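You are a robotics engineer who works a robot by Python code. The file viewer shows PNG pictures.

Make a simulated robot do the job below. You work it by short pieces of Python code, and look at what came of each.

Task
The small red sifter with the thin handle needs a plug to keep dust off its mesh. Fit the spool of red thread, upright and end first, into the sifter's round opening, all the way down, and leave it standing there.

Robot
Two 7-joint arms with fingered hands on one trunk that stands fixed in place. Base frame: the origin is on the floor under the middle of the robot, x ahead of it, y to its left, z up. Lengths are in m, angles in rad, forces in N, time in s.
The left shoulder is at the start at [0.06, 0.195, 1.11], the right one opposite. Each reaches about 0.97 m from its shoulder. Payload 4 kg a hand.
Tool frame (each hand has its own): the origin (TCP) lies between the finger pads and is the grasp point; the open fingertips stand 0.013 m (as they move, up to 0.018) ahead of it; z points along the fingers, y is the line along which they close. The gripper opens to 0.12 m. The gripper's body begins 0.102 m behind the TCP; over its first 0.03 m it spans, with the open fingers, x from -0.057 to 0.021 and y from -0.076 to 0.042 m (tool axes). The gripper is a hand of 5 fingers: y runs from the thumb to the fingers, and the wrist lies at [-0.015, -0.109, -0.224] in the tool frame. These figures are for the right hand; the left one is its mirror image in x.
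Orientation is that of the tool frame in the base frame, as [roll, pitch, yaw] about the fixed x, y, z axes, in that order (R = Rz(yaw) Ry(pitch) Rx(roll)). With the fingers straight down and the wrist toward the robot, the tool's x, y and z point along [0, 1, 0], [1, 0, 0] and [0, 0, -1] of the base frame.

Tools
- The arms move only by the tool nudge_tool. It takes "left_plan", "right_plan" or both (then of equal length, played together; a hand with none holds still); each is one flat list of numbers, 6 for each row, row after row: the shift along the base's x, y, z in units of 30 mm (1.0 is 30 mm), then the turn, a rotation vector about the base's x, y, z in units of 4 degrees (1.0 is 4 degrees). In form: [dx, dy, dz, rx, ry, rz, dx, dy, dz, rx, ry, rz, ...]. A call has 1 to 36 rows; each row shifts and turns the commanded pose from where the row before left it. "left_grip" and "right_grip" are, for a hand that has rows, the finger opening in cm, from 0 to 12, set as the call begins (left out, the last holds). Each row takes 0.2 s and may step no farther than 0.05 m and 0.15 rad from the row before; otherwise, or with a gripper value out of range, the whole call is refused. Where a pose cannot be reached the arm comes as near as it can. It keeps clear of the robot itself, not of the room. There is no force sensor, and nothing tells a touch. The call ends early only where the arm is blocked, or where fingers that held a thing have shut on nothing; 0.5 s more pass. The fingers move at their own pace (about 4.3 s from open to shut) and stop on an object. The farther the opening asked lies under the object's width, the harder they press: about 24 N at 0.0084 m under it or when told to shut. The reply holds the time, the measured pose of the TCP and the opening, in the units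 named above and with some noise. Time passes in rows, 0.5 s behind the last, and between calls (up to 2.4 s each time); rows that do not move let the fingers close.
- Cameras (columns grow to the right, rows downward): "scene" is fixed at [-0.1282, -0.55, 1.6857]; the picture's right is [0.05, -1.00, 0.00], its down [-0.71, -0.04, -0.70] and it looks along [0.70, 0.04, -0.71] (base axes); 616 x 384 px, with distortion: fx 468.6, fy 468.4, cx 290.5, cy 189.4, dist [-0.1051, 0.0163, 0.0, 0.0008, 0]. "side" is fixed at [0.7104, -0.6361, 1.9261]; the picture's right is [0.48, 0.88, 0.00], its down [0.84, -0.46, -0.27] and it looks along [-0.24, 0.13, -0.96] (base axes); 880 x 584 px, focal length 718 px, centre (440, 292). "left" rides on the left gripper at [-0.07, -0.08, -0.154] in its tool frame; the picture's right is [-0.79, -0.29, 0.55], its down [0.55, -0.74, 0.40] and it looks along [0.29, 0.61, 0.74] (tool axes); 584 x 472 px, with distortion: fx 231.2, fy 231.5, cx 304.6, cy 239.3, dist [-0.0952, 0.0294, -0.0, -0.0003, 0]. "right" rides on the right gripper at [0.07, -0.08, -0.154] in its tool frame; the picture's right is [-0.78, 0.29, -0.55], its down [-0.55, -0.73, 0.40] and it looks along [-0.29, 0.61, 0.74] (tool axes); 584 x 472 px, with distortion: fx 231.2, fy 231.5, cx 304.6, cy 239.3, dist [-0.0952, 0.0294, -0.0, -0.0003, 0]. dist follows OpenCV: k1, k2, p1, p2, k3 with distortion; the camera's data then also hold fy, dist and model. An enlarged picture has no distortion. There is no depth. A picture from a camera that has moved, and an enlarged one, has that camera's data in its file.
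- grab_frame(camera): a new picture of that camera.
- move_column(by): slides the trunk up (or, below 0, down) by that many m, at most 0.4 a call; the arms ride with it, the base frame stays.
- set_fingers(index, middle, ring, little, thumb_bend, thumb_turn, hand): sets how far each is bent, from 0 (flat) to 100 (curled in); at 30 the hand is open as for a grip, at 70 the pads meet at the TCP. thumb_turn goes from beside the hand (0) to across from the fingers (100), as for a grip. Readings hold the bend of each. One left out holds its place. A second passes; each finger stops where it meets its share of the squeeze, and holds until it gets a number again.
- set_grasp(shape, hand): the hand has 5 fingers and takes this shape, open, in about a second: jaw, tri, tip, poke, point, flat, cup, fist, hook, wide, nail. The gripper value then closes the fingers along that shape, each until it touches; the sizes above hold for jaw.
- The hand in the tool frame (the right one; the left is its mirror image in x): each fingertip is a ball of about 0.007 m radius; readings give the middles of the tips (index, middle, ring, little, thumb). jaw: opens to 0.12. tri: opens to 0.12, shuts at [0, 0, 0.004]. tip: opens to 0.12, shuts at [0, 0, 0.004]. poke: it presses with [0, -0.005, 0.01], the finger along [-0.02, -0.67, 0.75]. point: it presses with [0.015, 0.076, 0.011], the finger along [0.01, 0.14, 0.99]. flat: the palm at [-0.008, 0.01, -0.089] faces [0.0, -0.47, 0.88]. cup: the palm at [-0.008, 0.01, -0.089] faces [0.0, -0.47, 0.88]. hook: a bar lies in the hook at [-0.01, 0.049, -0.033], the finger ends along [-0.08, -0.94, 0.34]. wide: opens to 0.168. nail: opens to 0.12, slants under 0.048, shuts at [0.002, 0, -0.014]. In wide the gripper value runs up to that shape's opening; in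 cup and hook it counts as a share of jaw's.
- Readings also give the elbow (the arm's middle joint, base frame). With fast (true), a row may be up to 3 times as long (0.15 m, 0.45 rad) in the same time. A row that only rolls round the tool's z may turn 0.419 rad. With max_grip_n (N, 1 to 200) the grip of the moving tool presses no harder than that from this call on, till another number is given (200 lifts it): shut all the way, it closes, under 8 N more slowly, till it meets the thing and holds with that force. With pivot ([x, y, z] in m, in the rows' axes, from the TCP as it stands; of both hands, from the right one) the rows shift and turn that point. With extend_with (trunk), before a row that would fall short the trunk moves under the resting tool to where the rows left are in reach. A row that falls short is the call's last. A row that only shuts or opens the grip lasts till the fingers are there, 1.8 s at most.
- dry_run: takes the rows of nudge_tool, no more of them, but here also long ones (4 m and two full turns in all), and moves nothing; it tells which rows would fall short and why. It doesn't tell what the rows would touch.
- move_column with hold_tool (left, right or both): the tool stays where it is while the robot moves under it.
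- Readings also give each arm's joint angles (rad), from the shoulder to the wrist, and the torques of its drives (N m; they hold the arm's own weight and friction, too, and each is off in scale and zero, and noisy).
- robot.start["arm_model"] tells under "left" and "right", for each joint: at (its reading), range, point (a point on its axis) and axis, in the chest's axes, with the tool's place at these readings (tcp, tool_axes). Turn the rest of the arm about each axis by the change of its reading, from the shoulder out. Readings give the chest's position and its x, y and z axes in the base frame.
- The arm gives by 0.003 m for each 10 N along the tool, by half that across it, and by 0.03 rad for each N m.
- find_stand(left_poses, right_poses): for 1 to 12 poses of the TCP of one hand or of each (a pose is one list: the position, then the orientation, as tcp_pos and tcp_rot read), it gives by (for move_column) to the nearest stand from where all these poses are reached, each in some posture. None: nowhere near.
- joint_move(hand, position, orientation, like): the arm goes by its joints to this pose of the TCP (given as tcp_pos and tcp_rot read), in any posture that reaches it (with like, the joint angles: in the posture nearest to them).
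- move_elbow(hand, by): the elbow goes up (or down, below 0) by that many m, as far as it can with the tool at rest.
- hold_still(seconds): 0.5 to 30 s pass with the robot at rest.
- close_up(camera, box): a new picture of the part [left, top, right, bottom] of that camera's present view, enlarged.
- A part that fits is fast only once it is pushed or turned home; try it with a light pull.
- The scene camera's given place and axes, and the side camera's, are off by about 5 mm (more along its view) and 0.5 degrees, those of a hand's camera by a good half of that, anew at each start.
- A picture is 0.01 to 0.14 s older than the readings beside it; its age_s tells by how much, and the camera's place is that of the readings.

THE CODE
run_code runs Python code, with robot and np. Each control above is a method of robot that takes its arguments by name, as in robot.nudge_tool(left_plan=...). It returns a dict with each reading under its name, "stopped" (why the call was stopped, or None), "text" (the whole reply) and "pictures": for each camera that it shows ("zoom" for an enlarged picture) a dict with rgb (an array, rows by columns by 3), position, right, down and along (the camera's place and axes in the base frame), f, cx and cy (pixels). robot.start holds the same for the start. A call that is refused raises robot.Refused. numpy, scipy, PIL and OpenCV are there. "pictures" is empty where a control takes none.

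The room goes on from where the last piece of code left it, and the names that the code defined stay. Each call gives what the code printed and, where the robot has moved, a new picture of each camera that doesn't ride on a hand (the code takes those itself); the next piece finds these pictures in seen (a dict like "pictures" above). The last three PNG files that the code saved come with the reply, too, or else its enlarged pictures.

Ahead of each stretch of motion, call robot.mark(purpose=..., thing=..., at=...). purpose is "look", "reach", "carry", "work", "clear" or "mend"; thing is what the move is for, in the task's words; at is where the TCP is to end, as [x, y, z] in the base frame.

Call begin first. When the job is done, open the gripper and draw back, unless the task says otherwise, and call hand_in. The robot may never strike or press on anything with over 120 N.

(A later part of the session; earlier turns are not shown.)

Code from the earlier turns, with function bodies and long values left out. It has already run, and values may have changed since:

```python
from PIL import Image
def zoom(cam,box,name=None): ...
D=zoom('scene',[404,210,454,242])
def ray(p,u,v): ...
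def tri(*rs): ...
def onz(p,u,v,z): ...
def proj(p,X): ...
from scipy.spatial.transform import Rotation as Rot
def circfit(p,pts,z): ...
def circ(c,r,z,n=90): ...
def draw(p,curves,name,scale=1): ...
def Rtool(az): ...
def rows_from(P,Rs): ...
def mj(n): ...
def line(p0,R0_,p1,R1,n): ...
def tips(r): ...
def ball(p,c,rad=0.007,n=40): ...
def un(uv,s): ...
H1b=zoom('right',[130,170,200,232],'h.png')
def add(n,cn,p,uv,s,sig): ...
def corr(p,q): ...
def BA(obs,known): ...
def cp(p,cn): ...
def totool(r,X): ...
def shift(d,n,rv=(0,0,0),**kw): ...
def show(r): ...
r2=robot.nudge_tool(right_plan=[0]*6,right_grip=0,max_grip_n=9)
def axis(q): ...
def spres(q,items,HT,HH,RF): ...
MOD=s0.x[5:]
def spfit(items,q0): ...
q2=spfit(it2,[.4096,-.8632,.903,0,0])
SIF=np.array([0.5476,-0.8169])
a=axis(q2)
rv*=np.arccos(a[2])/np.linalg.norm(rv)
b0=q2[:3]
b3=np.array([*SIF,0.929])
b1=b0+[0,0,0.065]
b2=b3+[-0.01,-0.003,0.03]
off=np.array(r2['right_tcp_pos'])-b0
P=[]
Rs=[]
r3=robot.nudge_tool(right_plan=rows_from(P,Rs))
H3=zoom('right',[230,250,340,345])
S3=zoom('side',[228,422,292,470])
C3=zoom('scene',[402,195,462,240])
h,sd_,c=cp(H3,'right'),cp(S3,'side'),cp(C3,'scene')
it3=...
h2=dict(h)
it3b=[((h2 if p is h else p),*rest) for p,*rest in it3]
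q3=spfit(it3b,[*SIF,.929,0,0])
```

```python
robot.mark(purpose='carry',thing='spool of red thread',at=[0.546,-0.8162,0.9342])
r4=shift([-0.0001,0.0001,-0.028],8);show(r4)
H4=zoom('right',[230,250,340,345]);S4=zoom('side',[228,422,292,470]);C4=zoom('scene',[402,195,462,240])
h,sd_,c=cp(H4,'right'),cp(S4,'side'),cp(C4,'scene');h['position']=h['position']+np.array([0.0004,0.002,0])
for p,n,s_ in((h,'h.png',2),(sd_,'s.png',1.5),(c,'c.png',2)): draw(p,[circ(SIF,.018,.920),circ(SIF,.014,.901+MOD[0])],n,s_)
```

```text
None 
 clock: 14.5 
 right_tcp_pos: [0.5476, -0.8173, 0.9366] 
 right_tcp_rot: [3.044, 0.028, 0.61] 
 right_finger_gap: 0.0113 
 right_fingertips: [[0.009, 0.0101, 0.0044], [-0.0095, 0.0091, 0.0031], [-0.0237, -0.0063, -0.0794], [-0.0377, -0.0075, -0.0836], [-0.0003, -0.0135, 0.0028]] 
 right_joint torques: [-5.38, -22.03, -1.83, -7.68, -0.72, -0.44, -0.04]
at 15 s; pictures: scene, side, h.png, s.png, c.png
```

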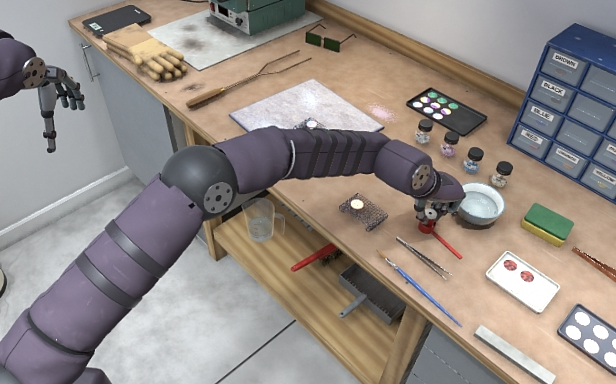

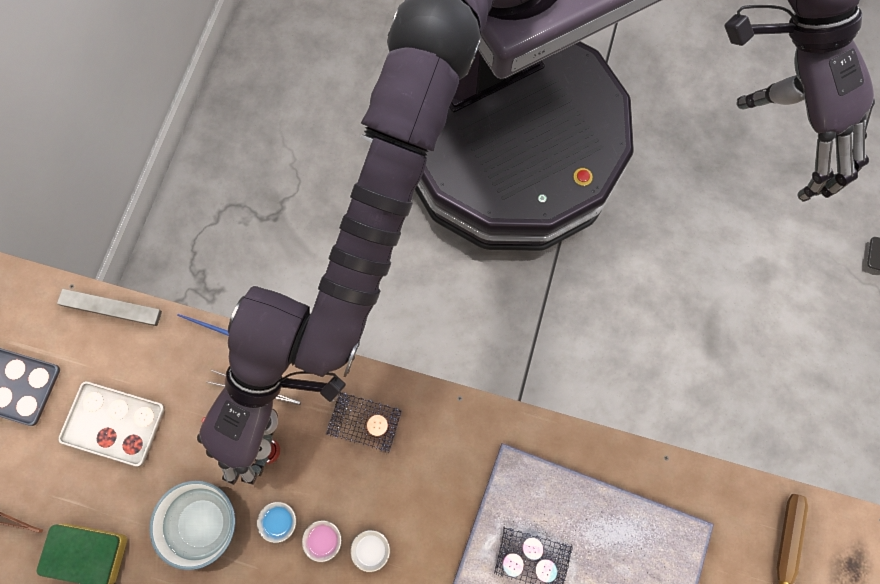

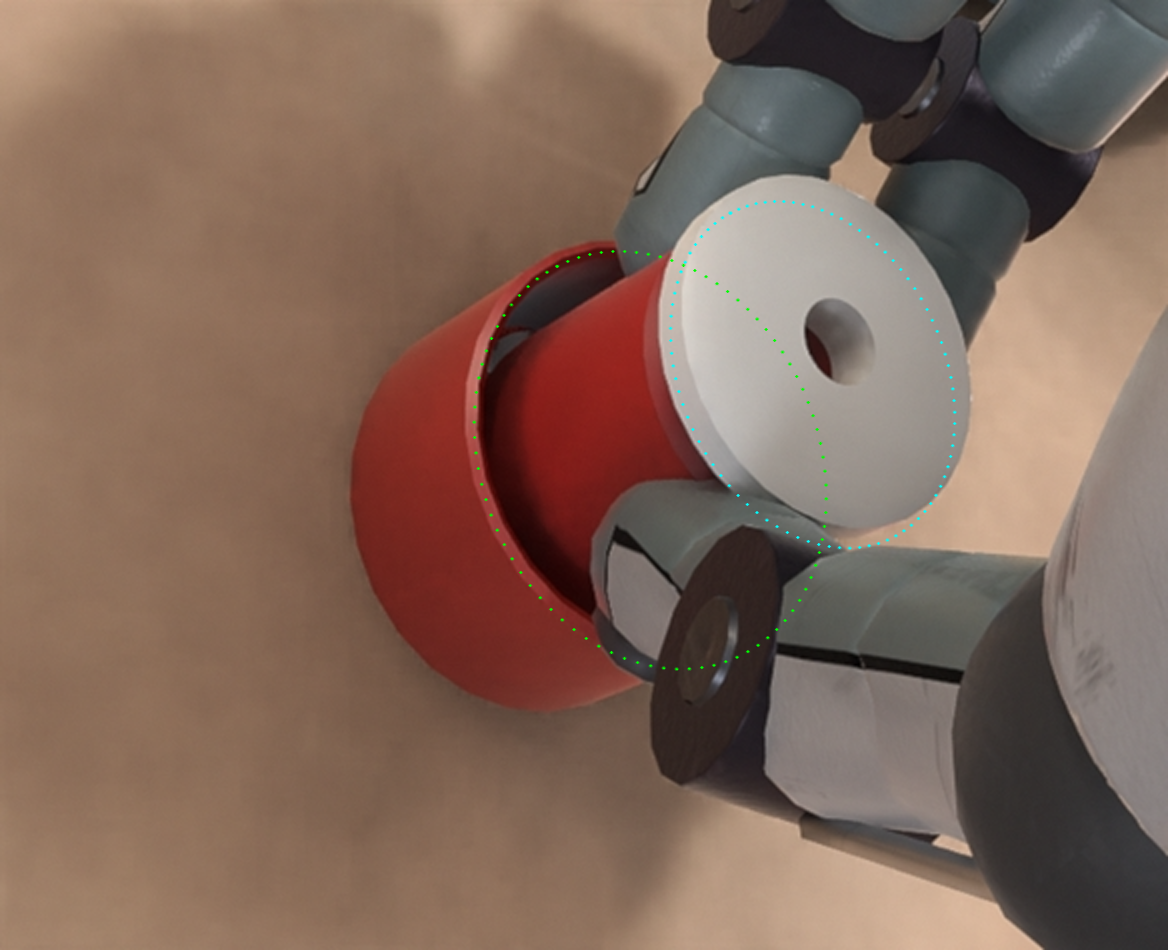

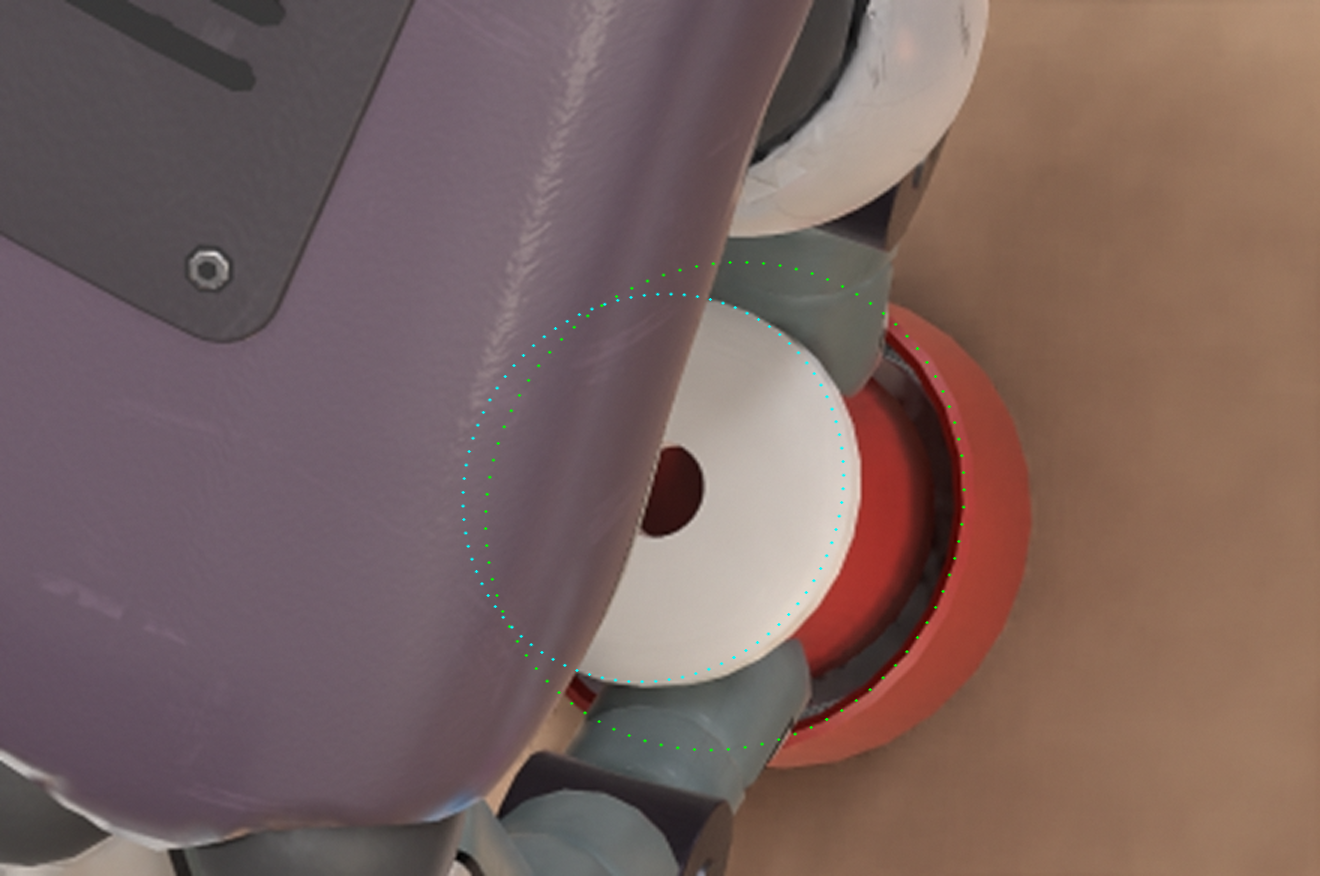

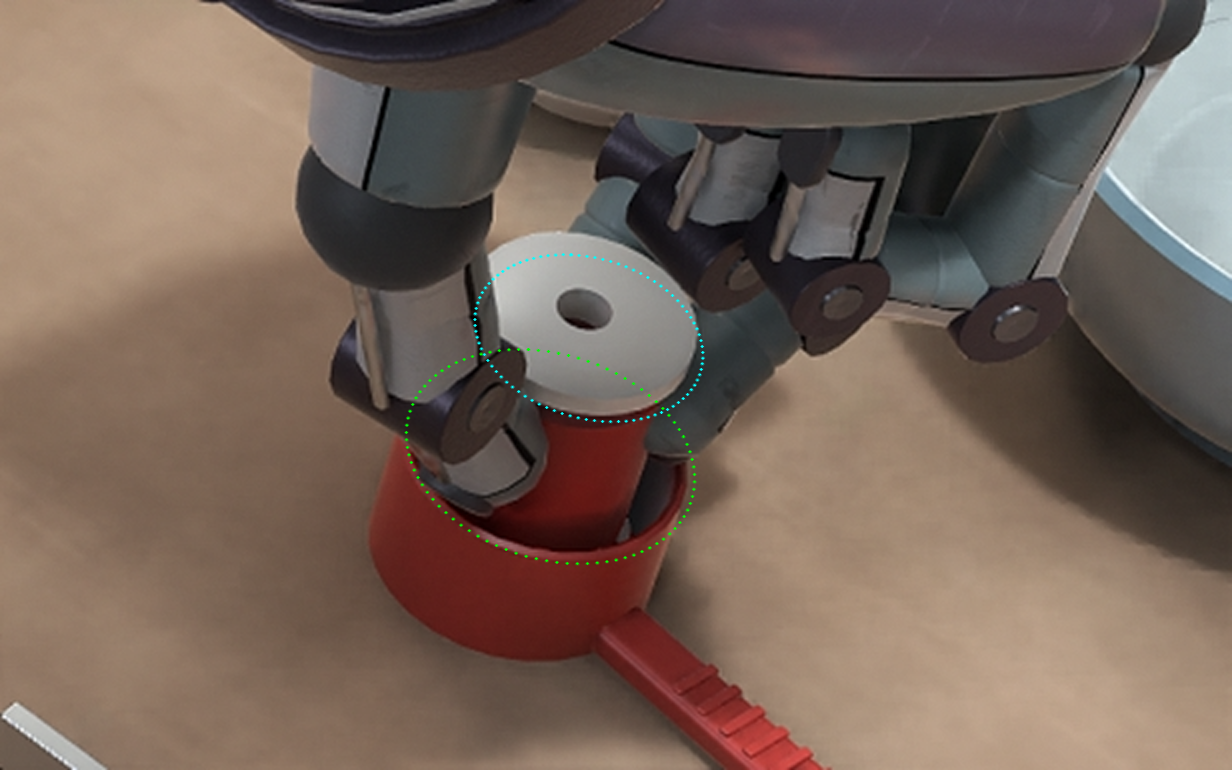

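```python
x,e=tri(ray(sd_,*un((657,491),1.5)),ray(c,*un((584,308),2)));print(x,e,'foot z',x[2]-MOD[1])
print(tips(r4).round(4))
print('rim scene',circfit(c,[un(x,2) for x in[(440,490),(500,535),(580,550),(645,530),(675,480)]],.920))
print('base scene',circfit(c,[un(x,2) for x in[(370,535),(395,598),(460,646),(535,660),(590,650)]],.900))
print('base scene before',circfit(cp(C3,'scene'),[un(x,2) for x in[(374,540),(400,602),(465,650),(540,664),(595,654)]],.900))
print('nail',tri(ray(h,*un((594,618),2)),ray(c,*un((419,474),2))))
Cz=zoom('scene',[415,212,442,236]);draw(Cz,[],'c.png',2)
Hz=zoom('right',[258,272,303,317]);im=draw(Hz,[],None,2);Image.fromarray((255*(im/255.)**0.55).astype('uint8')).save('h.png')
```

```text
[ 0.54874889 -0.81588309  0.94662643] [np.float64(0.00015254015940560707), np.float64(0.00015254015940566879)] foot z 0.9041512228645968
[[ 0.5609 -0.8208  0.933 ]
 [ 0.5451 -0.8304  0.9347]
 [ 0.522  -0.8181  1.0156]
 [ 0.5097 -0.8248  1.0201]
 [ 0.5397 -0.8067  0.9325]]
rim scene (array([ 0.5477, -0.8165,  0.016 ]), np.float64(6e-05))
base scene (array([ 0.5473, -0.8155,  0.0172]), np.float64(0.00011))
base scene before (array([ 0.5468, -0.8161,  0.0173]), np.float64(0.00012))
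nail (array([ 0.53952084, -0.79884942,  0.92497093]), [np.float64(0.0006750037211989228), np.float64(0.0006750037211989448)])
at 15 s; pictures: c.png, h.png
```

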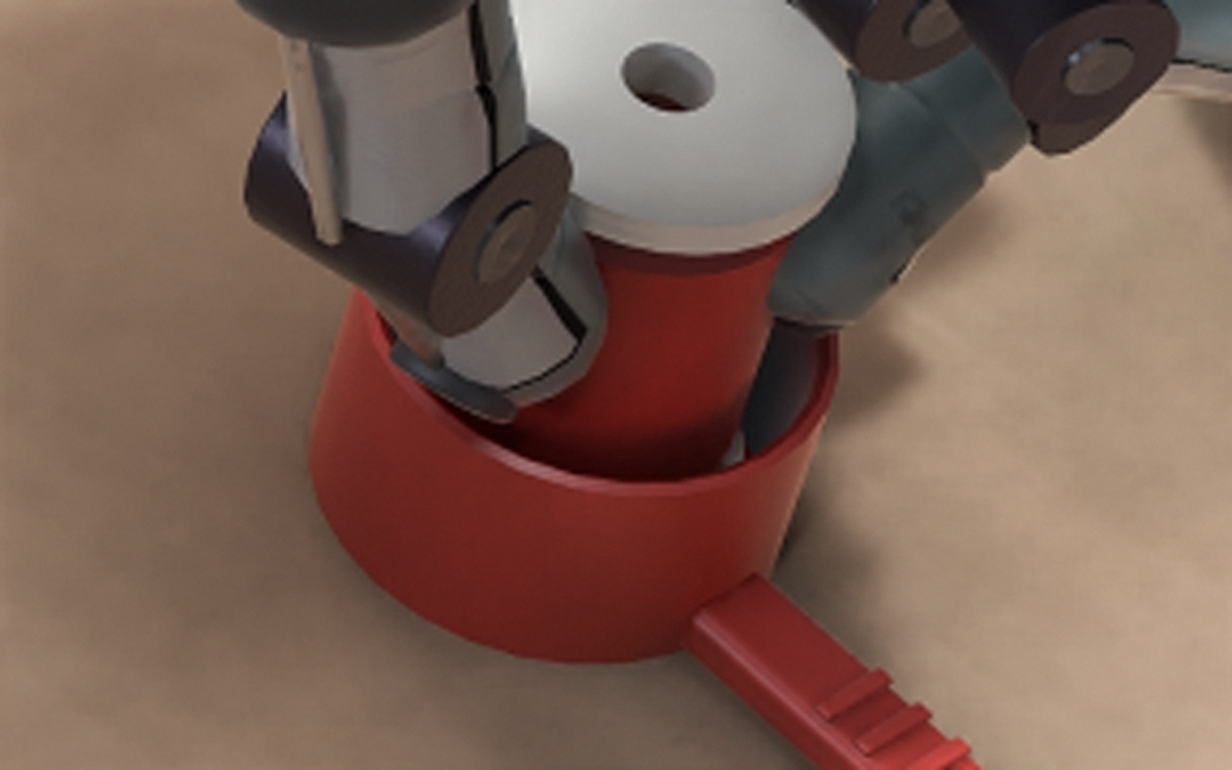

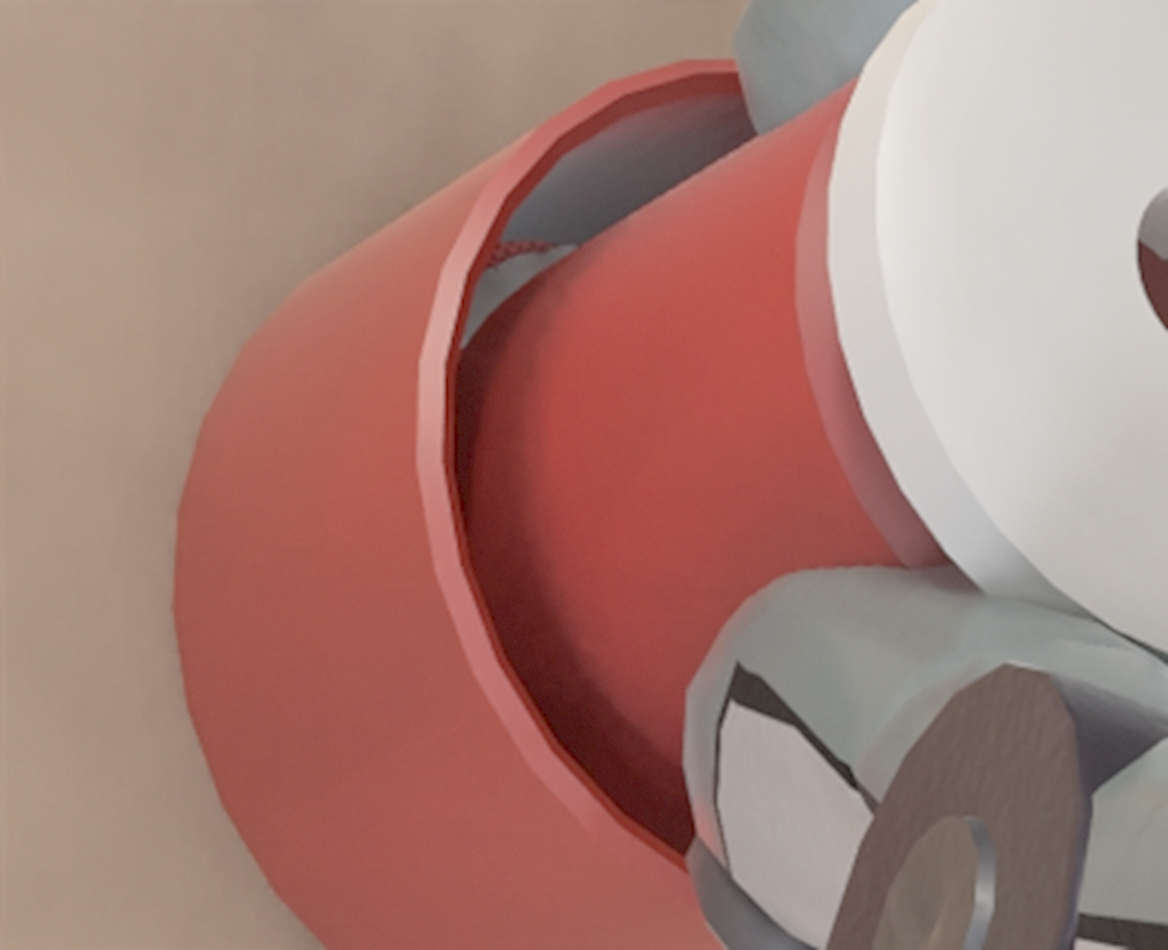

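```python
robot.mark(purpose='clear',thing='spool of red thread',at=[0.547,-0.817,0.937])
r5=robot.nudge_tool(right_plan=[0,0,0.03,0,0,0, 0,0,0.04,0,0,0]+[0]*18,right_grip=4.8);show(r5)
H5=zoom('right',[215,220,375,370]);S5=zoom('side',[228,422,292,470]);C5=zoom('scene',[402,195,462,240])
for p,n,s_ in((H5,'h.png',2),(S5,'s.png',1.5),(C5,'c.png',2)): draw(p,[],n,s_)
```

```text
None 
 clock: 16.5 
 right_tcp_pos: [0.5481, -0.8142, 0.9359] 
 right_tcp_rot: [3.046, 0.029, 0.61] 
 right_finger_gap: 0.0483 
 right_fingertips: [[0.0088, 0.0311, 0.0049], [-0.009, 0.0319, 0.0048], [-0.0239, -0.0099, -0.0664], [-0.0366, -0.0106, -0.0739], [-0.0001, -0.0316, 0.0031]] 
 right_joint torques: [-6.55, -24.23, -2.44, -9.32, -0.85, -0.83, 0.0]
at 17 s; pictures: scene, side, h.png, s.png, c.png
```

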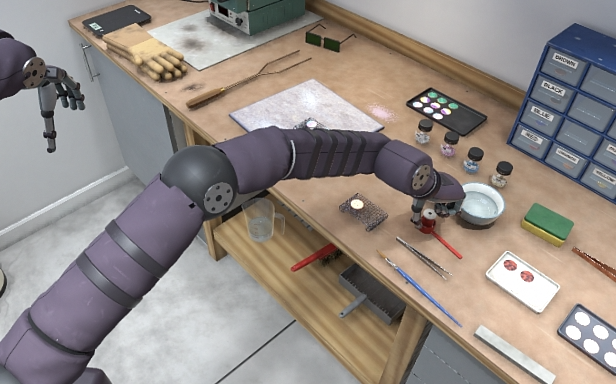

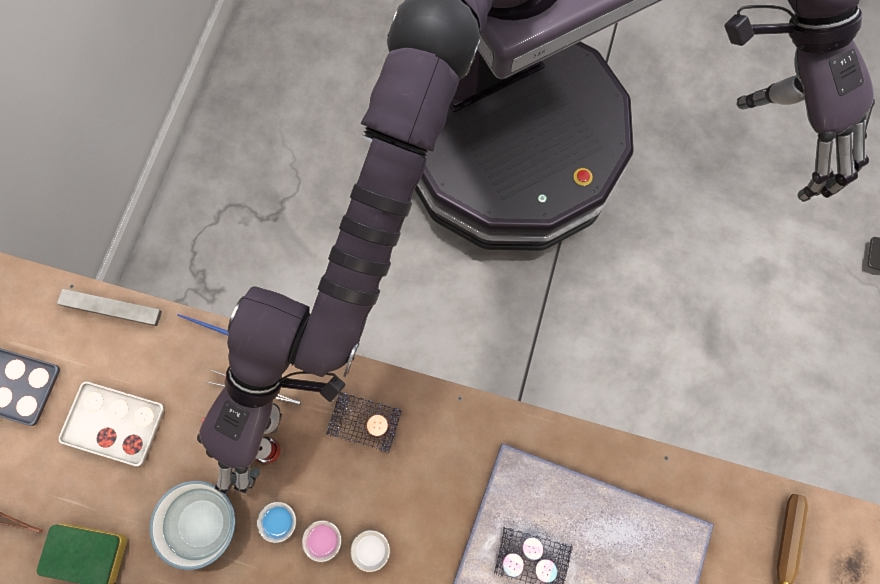

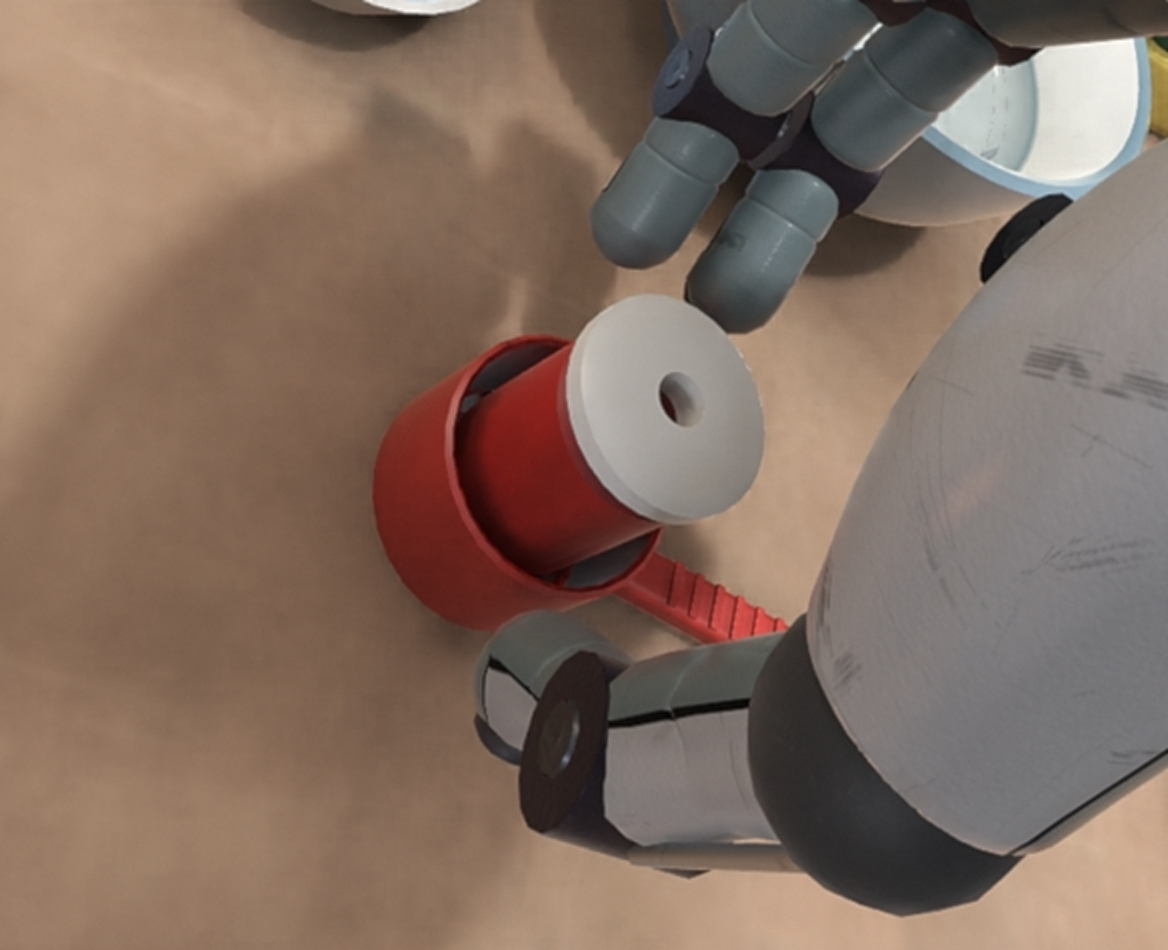

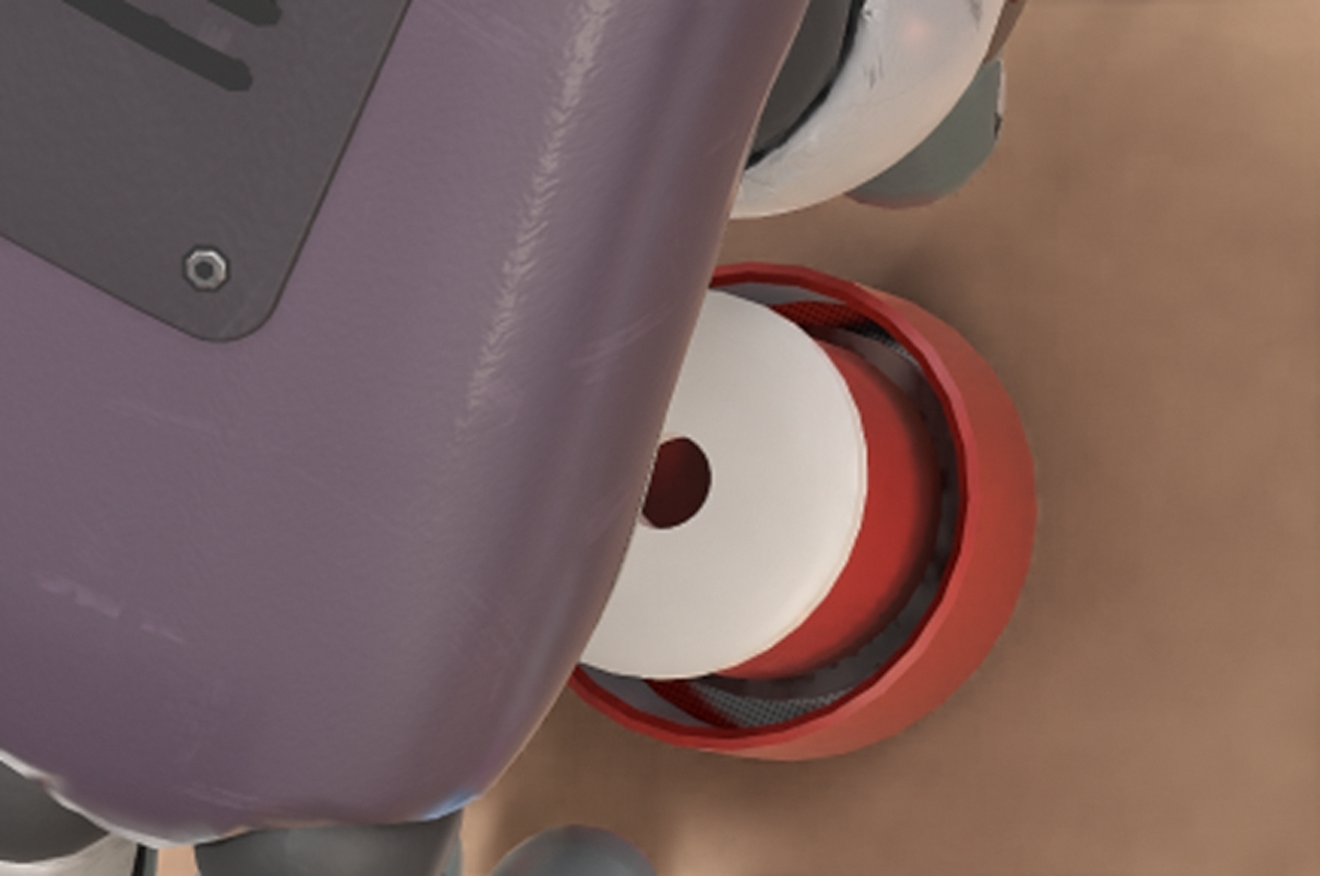

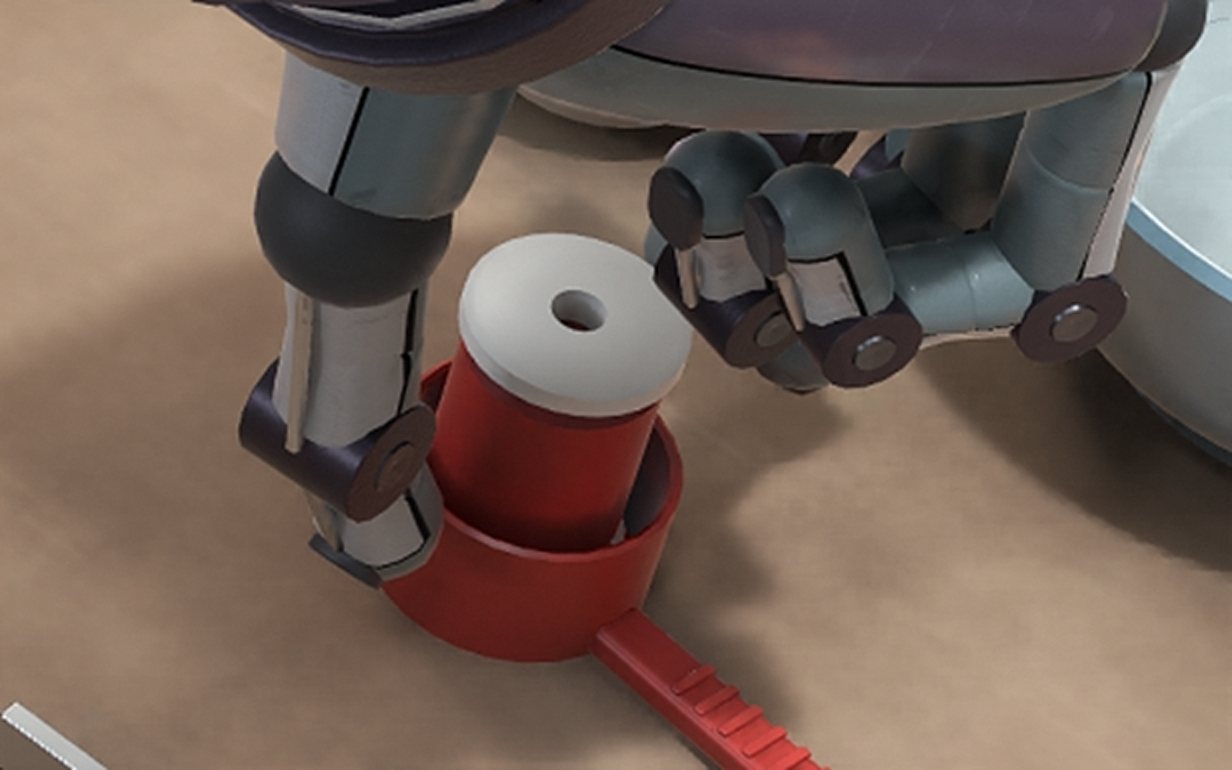

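```python
b0=np.array(r5['right_tcp_pos']);b3=b0+[-0.10,0.13,0.16];b1=b0+[0,0,0.10];b2=b0+[-0.03,0.04,0.15]
robot.mark(purpose='clear',thing='spool of red thread',at=[float(v) for v in b3])
P=[(1-t)**3*b0+3*t*(1-t)**2*b1+3*t*t*(1-t)*b2+t**3*b3 for t in mj(12)]
r6=robot.nudge_tool(right_plan=rows_from(P,[np.eye(3)]*len(P)),right_grip=12);show(r6)
S6=zoom('side',[238,432,292,468],'s.png');C6=zoom('scene',[402,200,458,240]);draw(C6,[],'c.png',2)
W=zoom('side',[160,350,310,480],'w.png')
```

```text
None 
 clock: 19.5 
 right_tcp_pos: [0.4467, -0.6873, 1.0975] 
 right_tcp_rot: [3.044, 0.029, 0.61] 
 right_finger_gap: 0.1198 
 right_fingertips: [[0.0097, 0.0674, 0.0046], [-0.0089, 0.0667, 0.0048], [-0.0239, -0.0099, -0.0664], [-0.0366, -0.0106, -0.0739], [-0.0004, -0.0673, 0.0024]] 
 right_joint torques: [-4.68, -4.93, -0.95, -9.42, -0.94, -0.76, 0.06]
at 20 s; pictures: scene, side, s.png, c.png, w.png
```

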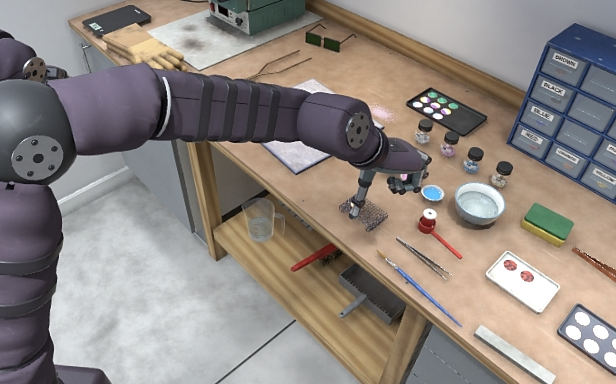

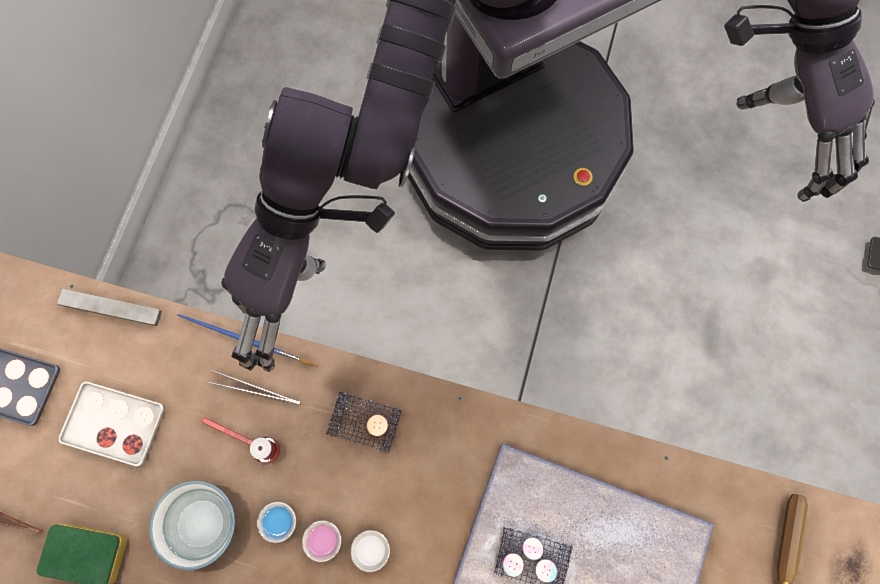

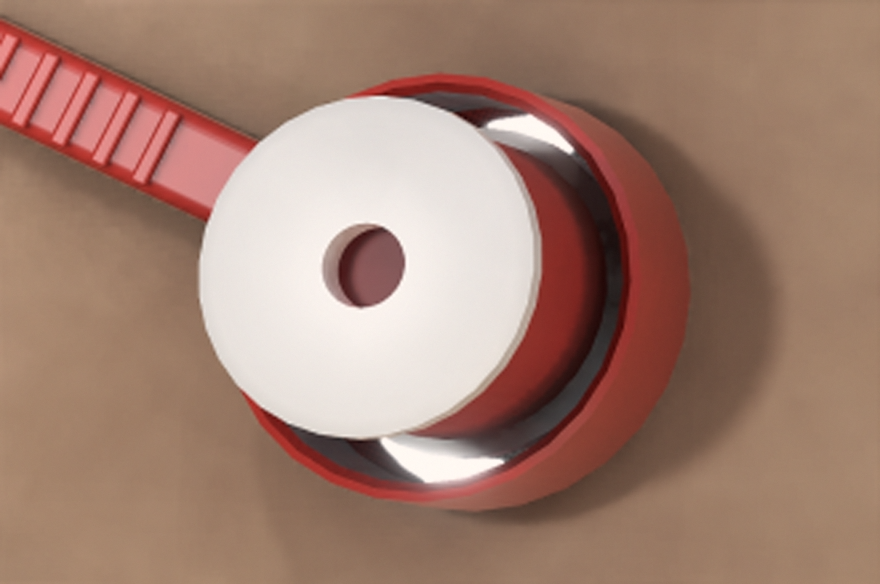

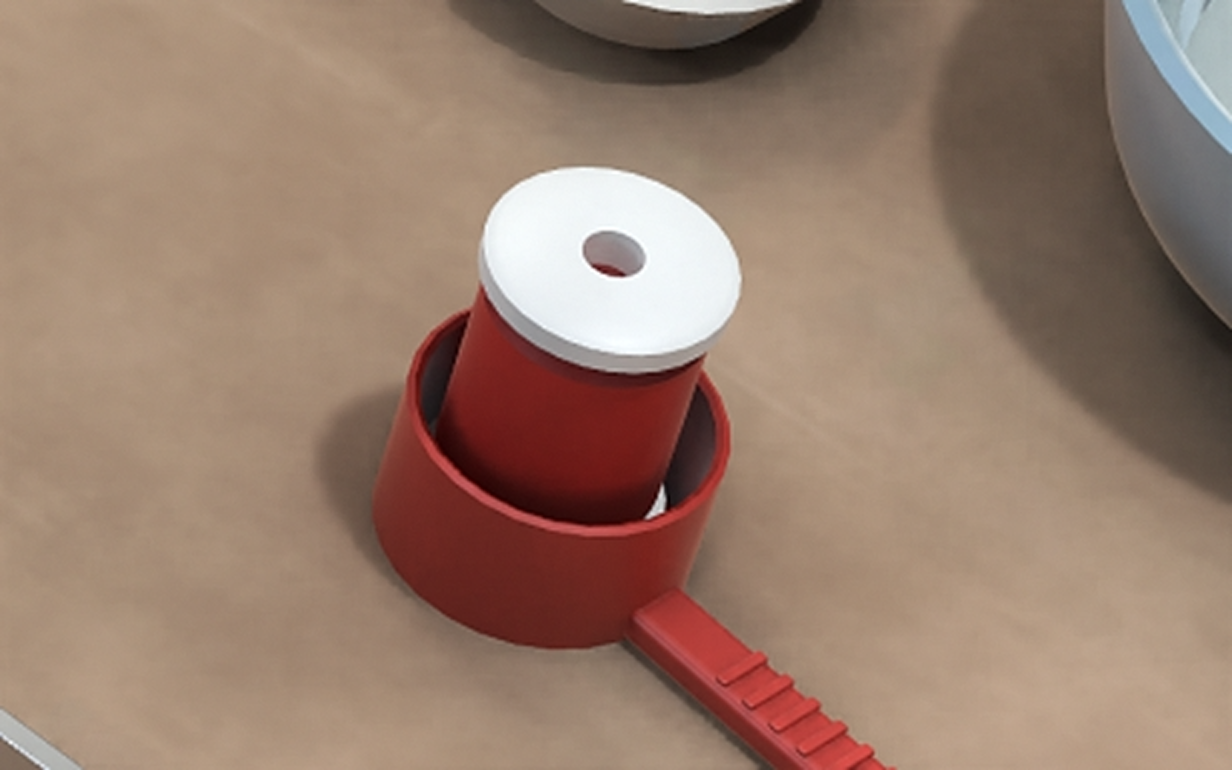

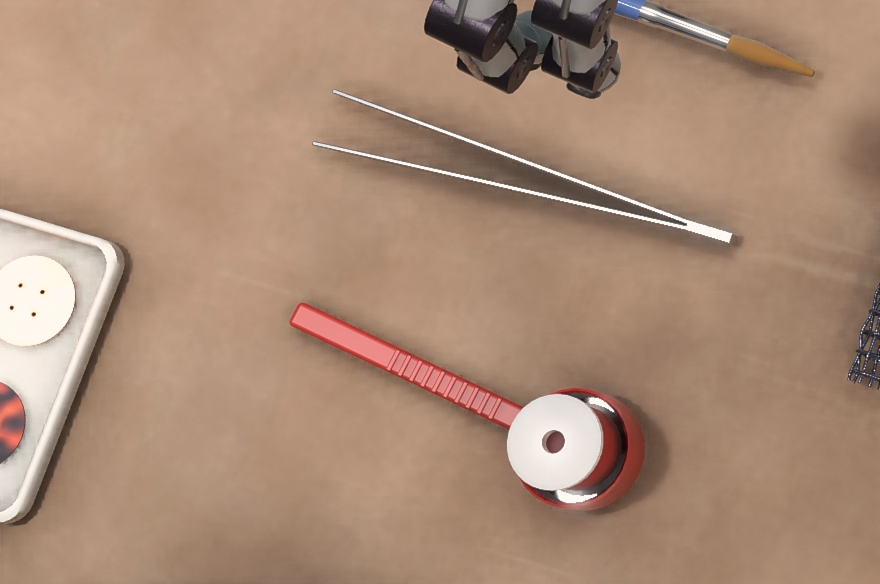

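```python
s_,c=cp(S6,'side'),cp(C6,'scene')
x,e=tri(ray(s_,364,265),ray(c,*un((614,254),2)));print('top',x,e,'foot',x[2]-MOD[1])
print('rim',circfit(s_,[(440,74),(637,275),(420,500),(285,447),(575,135)],.920),circfit(c,[un(u,2) for u in[(407,390),(470,494),(600,536),(731,440)]],.920))
```

```text
top [ 0.54830096 -0.81518155  0.94655638] [np.float64(4.3320111346455004e-05), np.float64(4.3320111346528716e-05)] foot 0.9040811724775808
rim (array([ 0.5482, -0.816 ,  0.0178]), np.float64(0.00034)) (array([ 0.5477, -0.8156,  0.018 ]), np.float64(2e-05))
at 20 s; pictures: none, as the robot has not moved
```

Request:
hand_in()

```text
Handed in.
```

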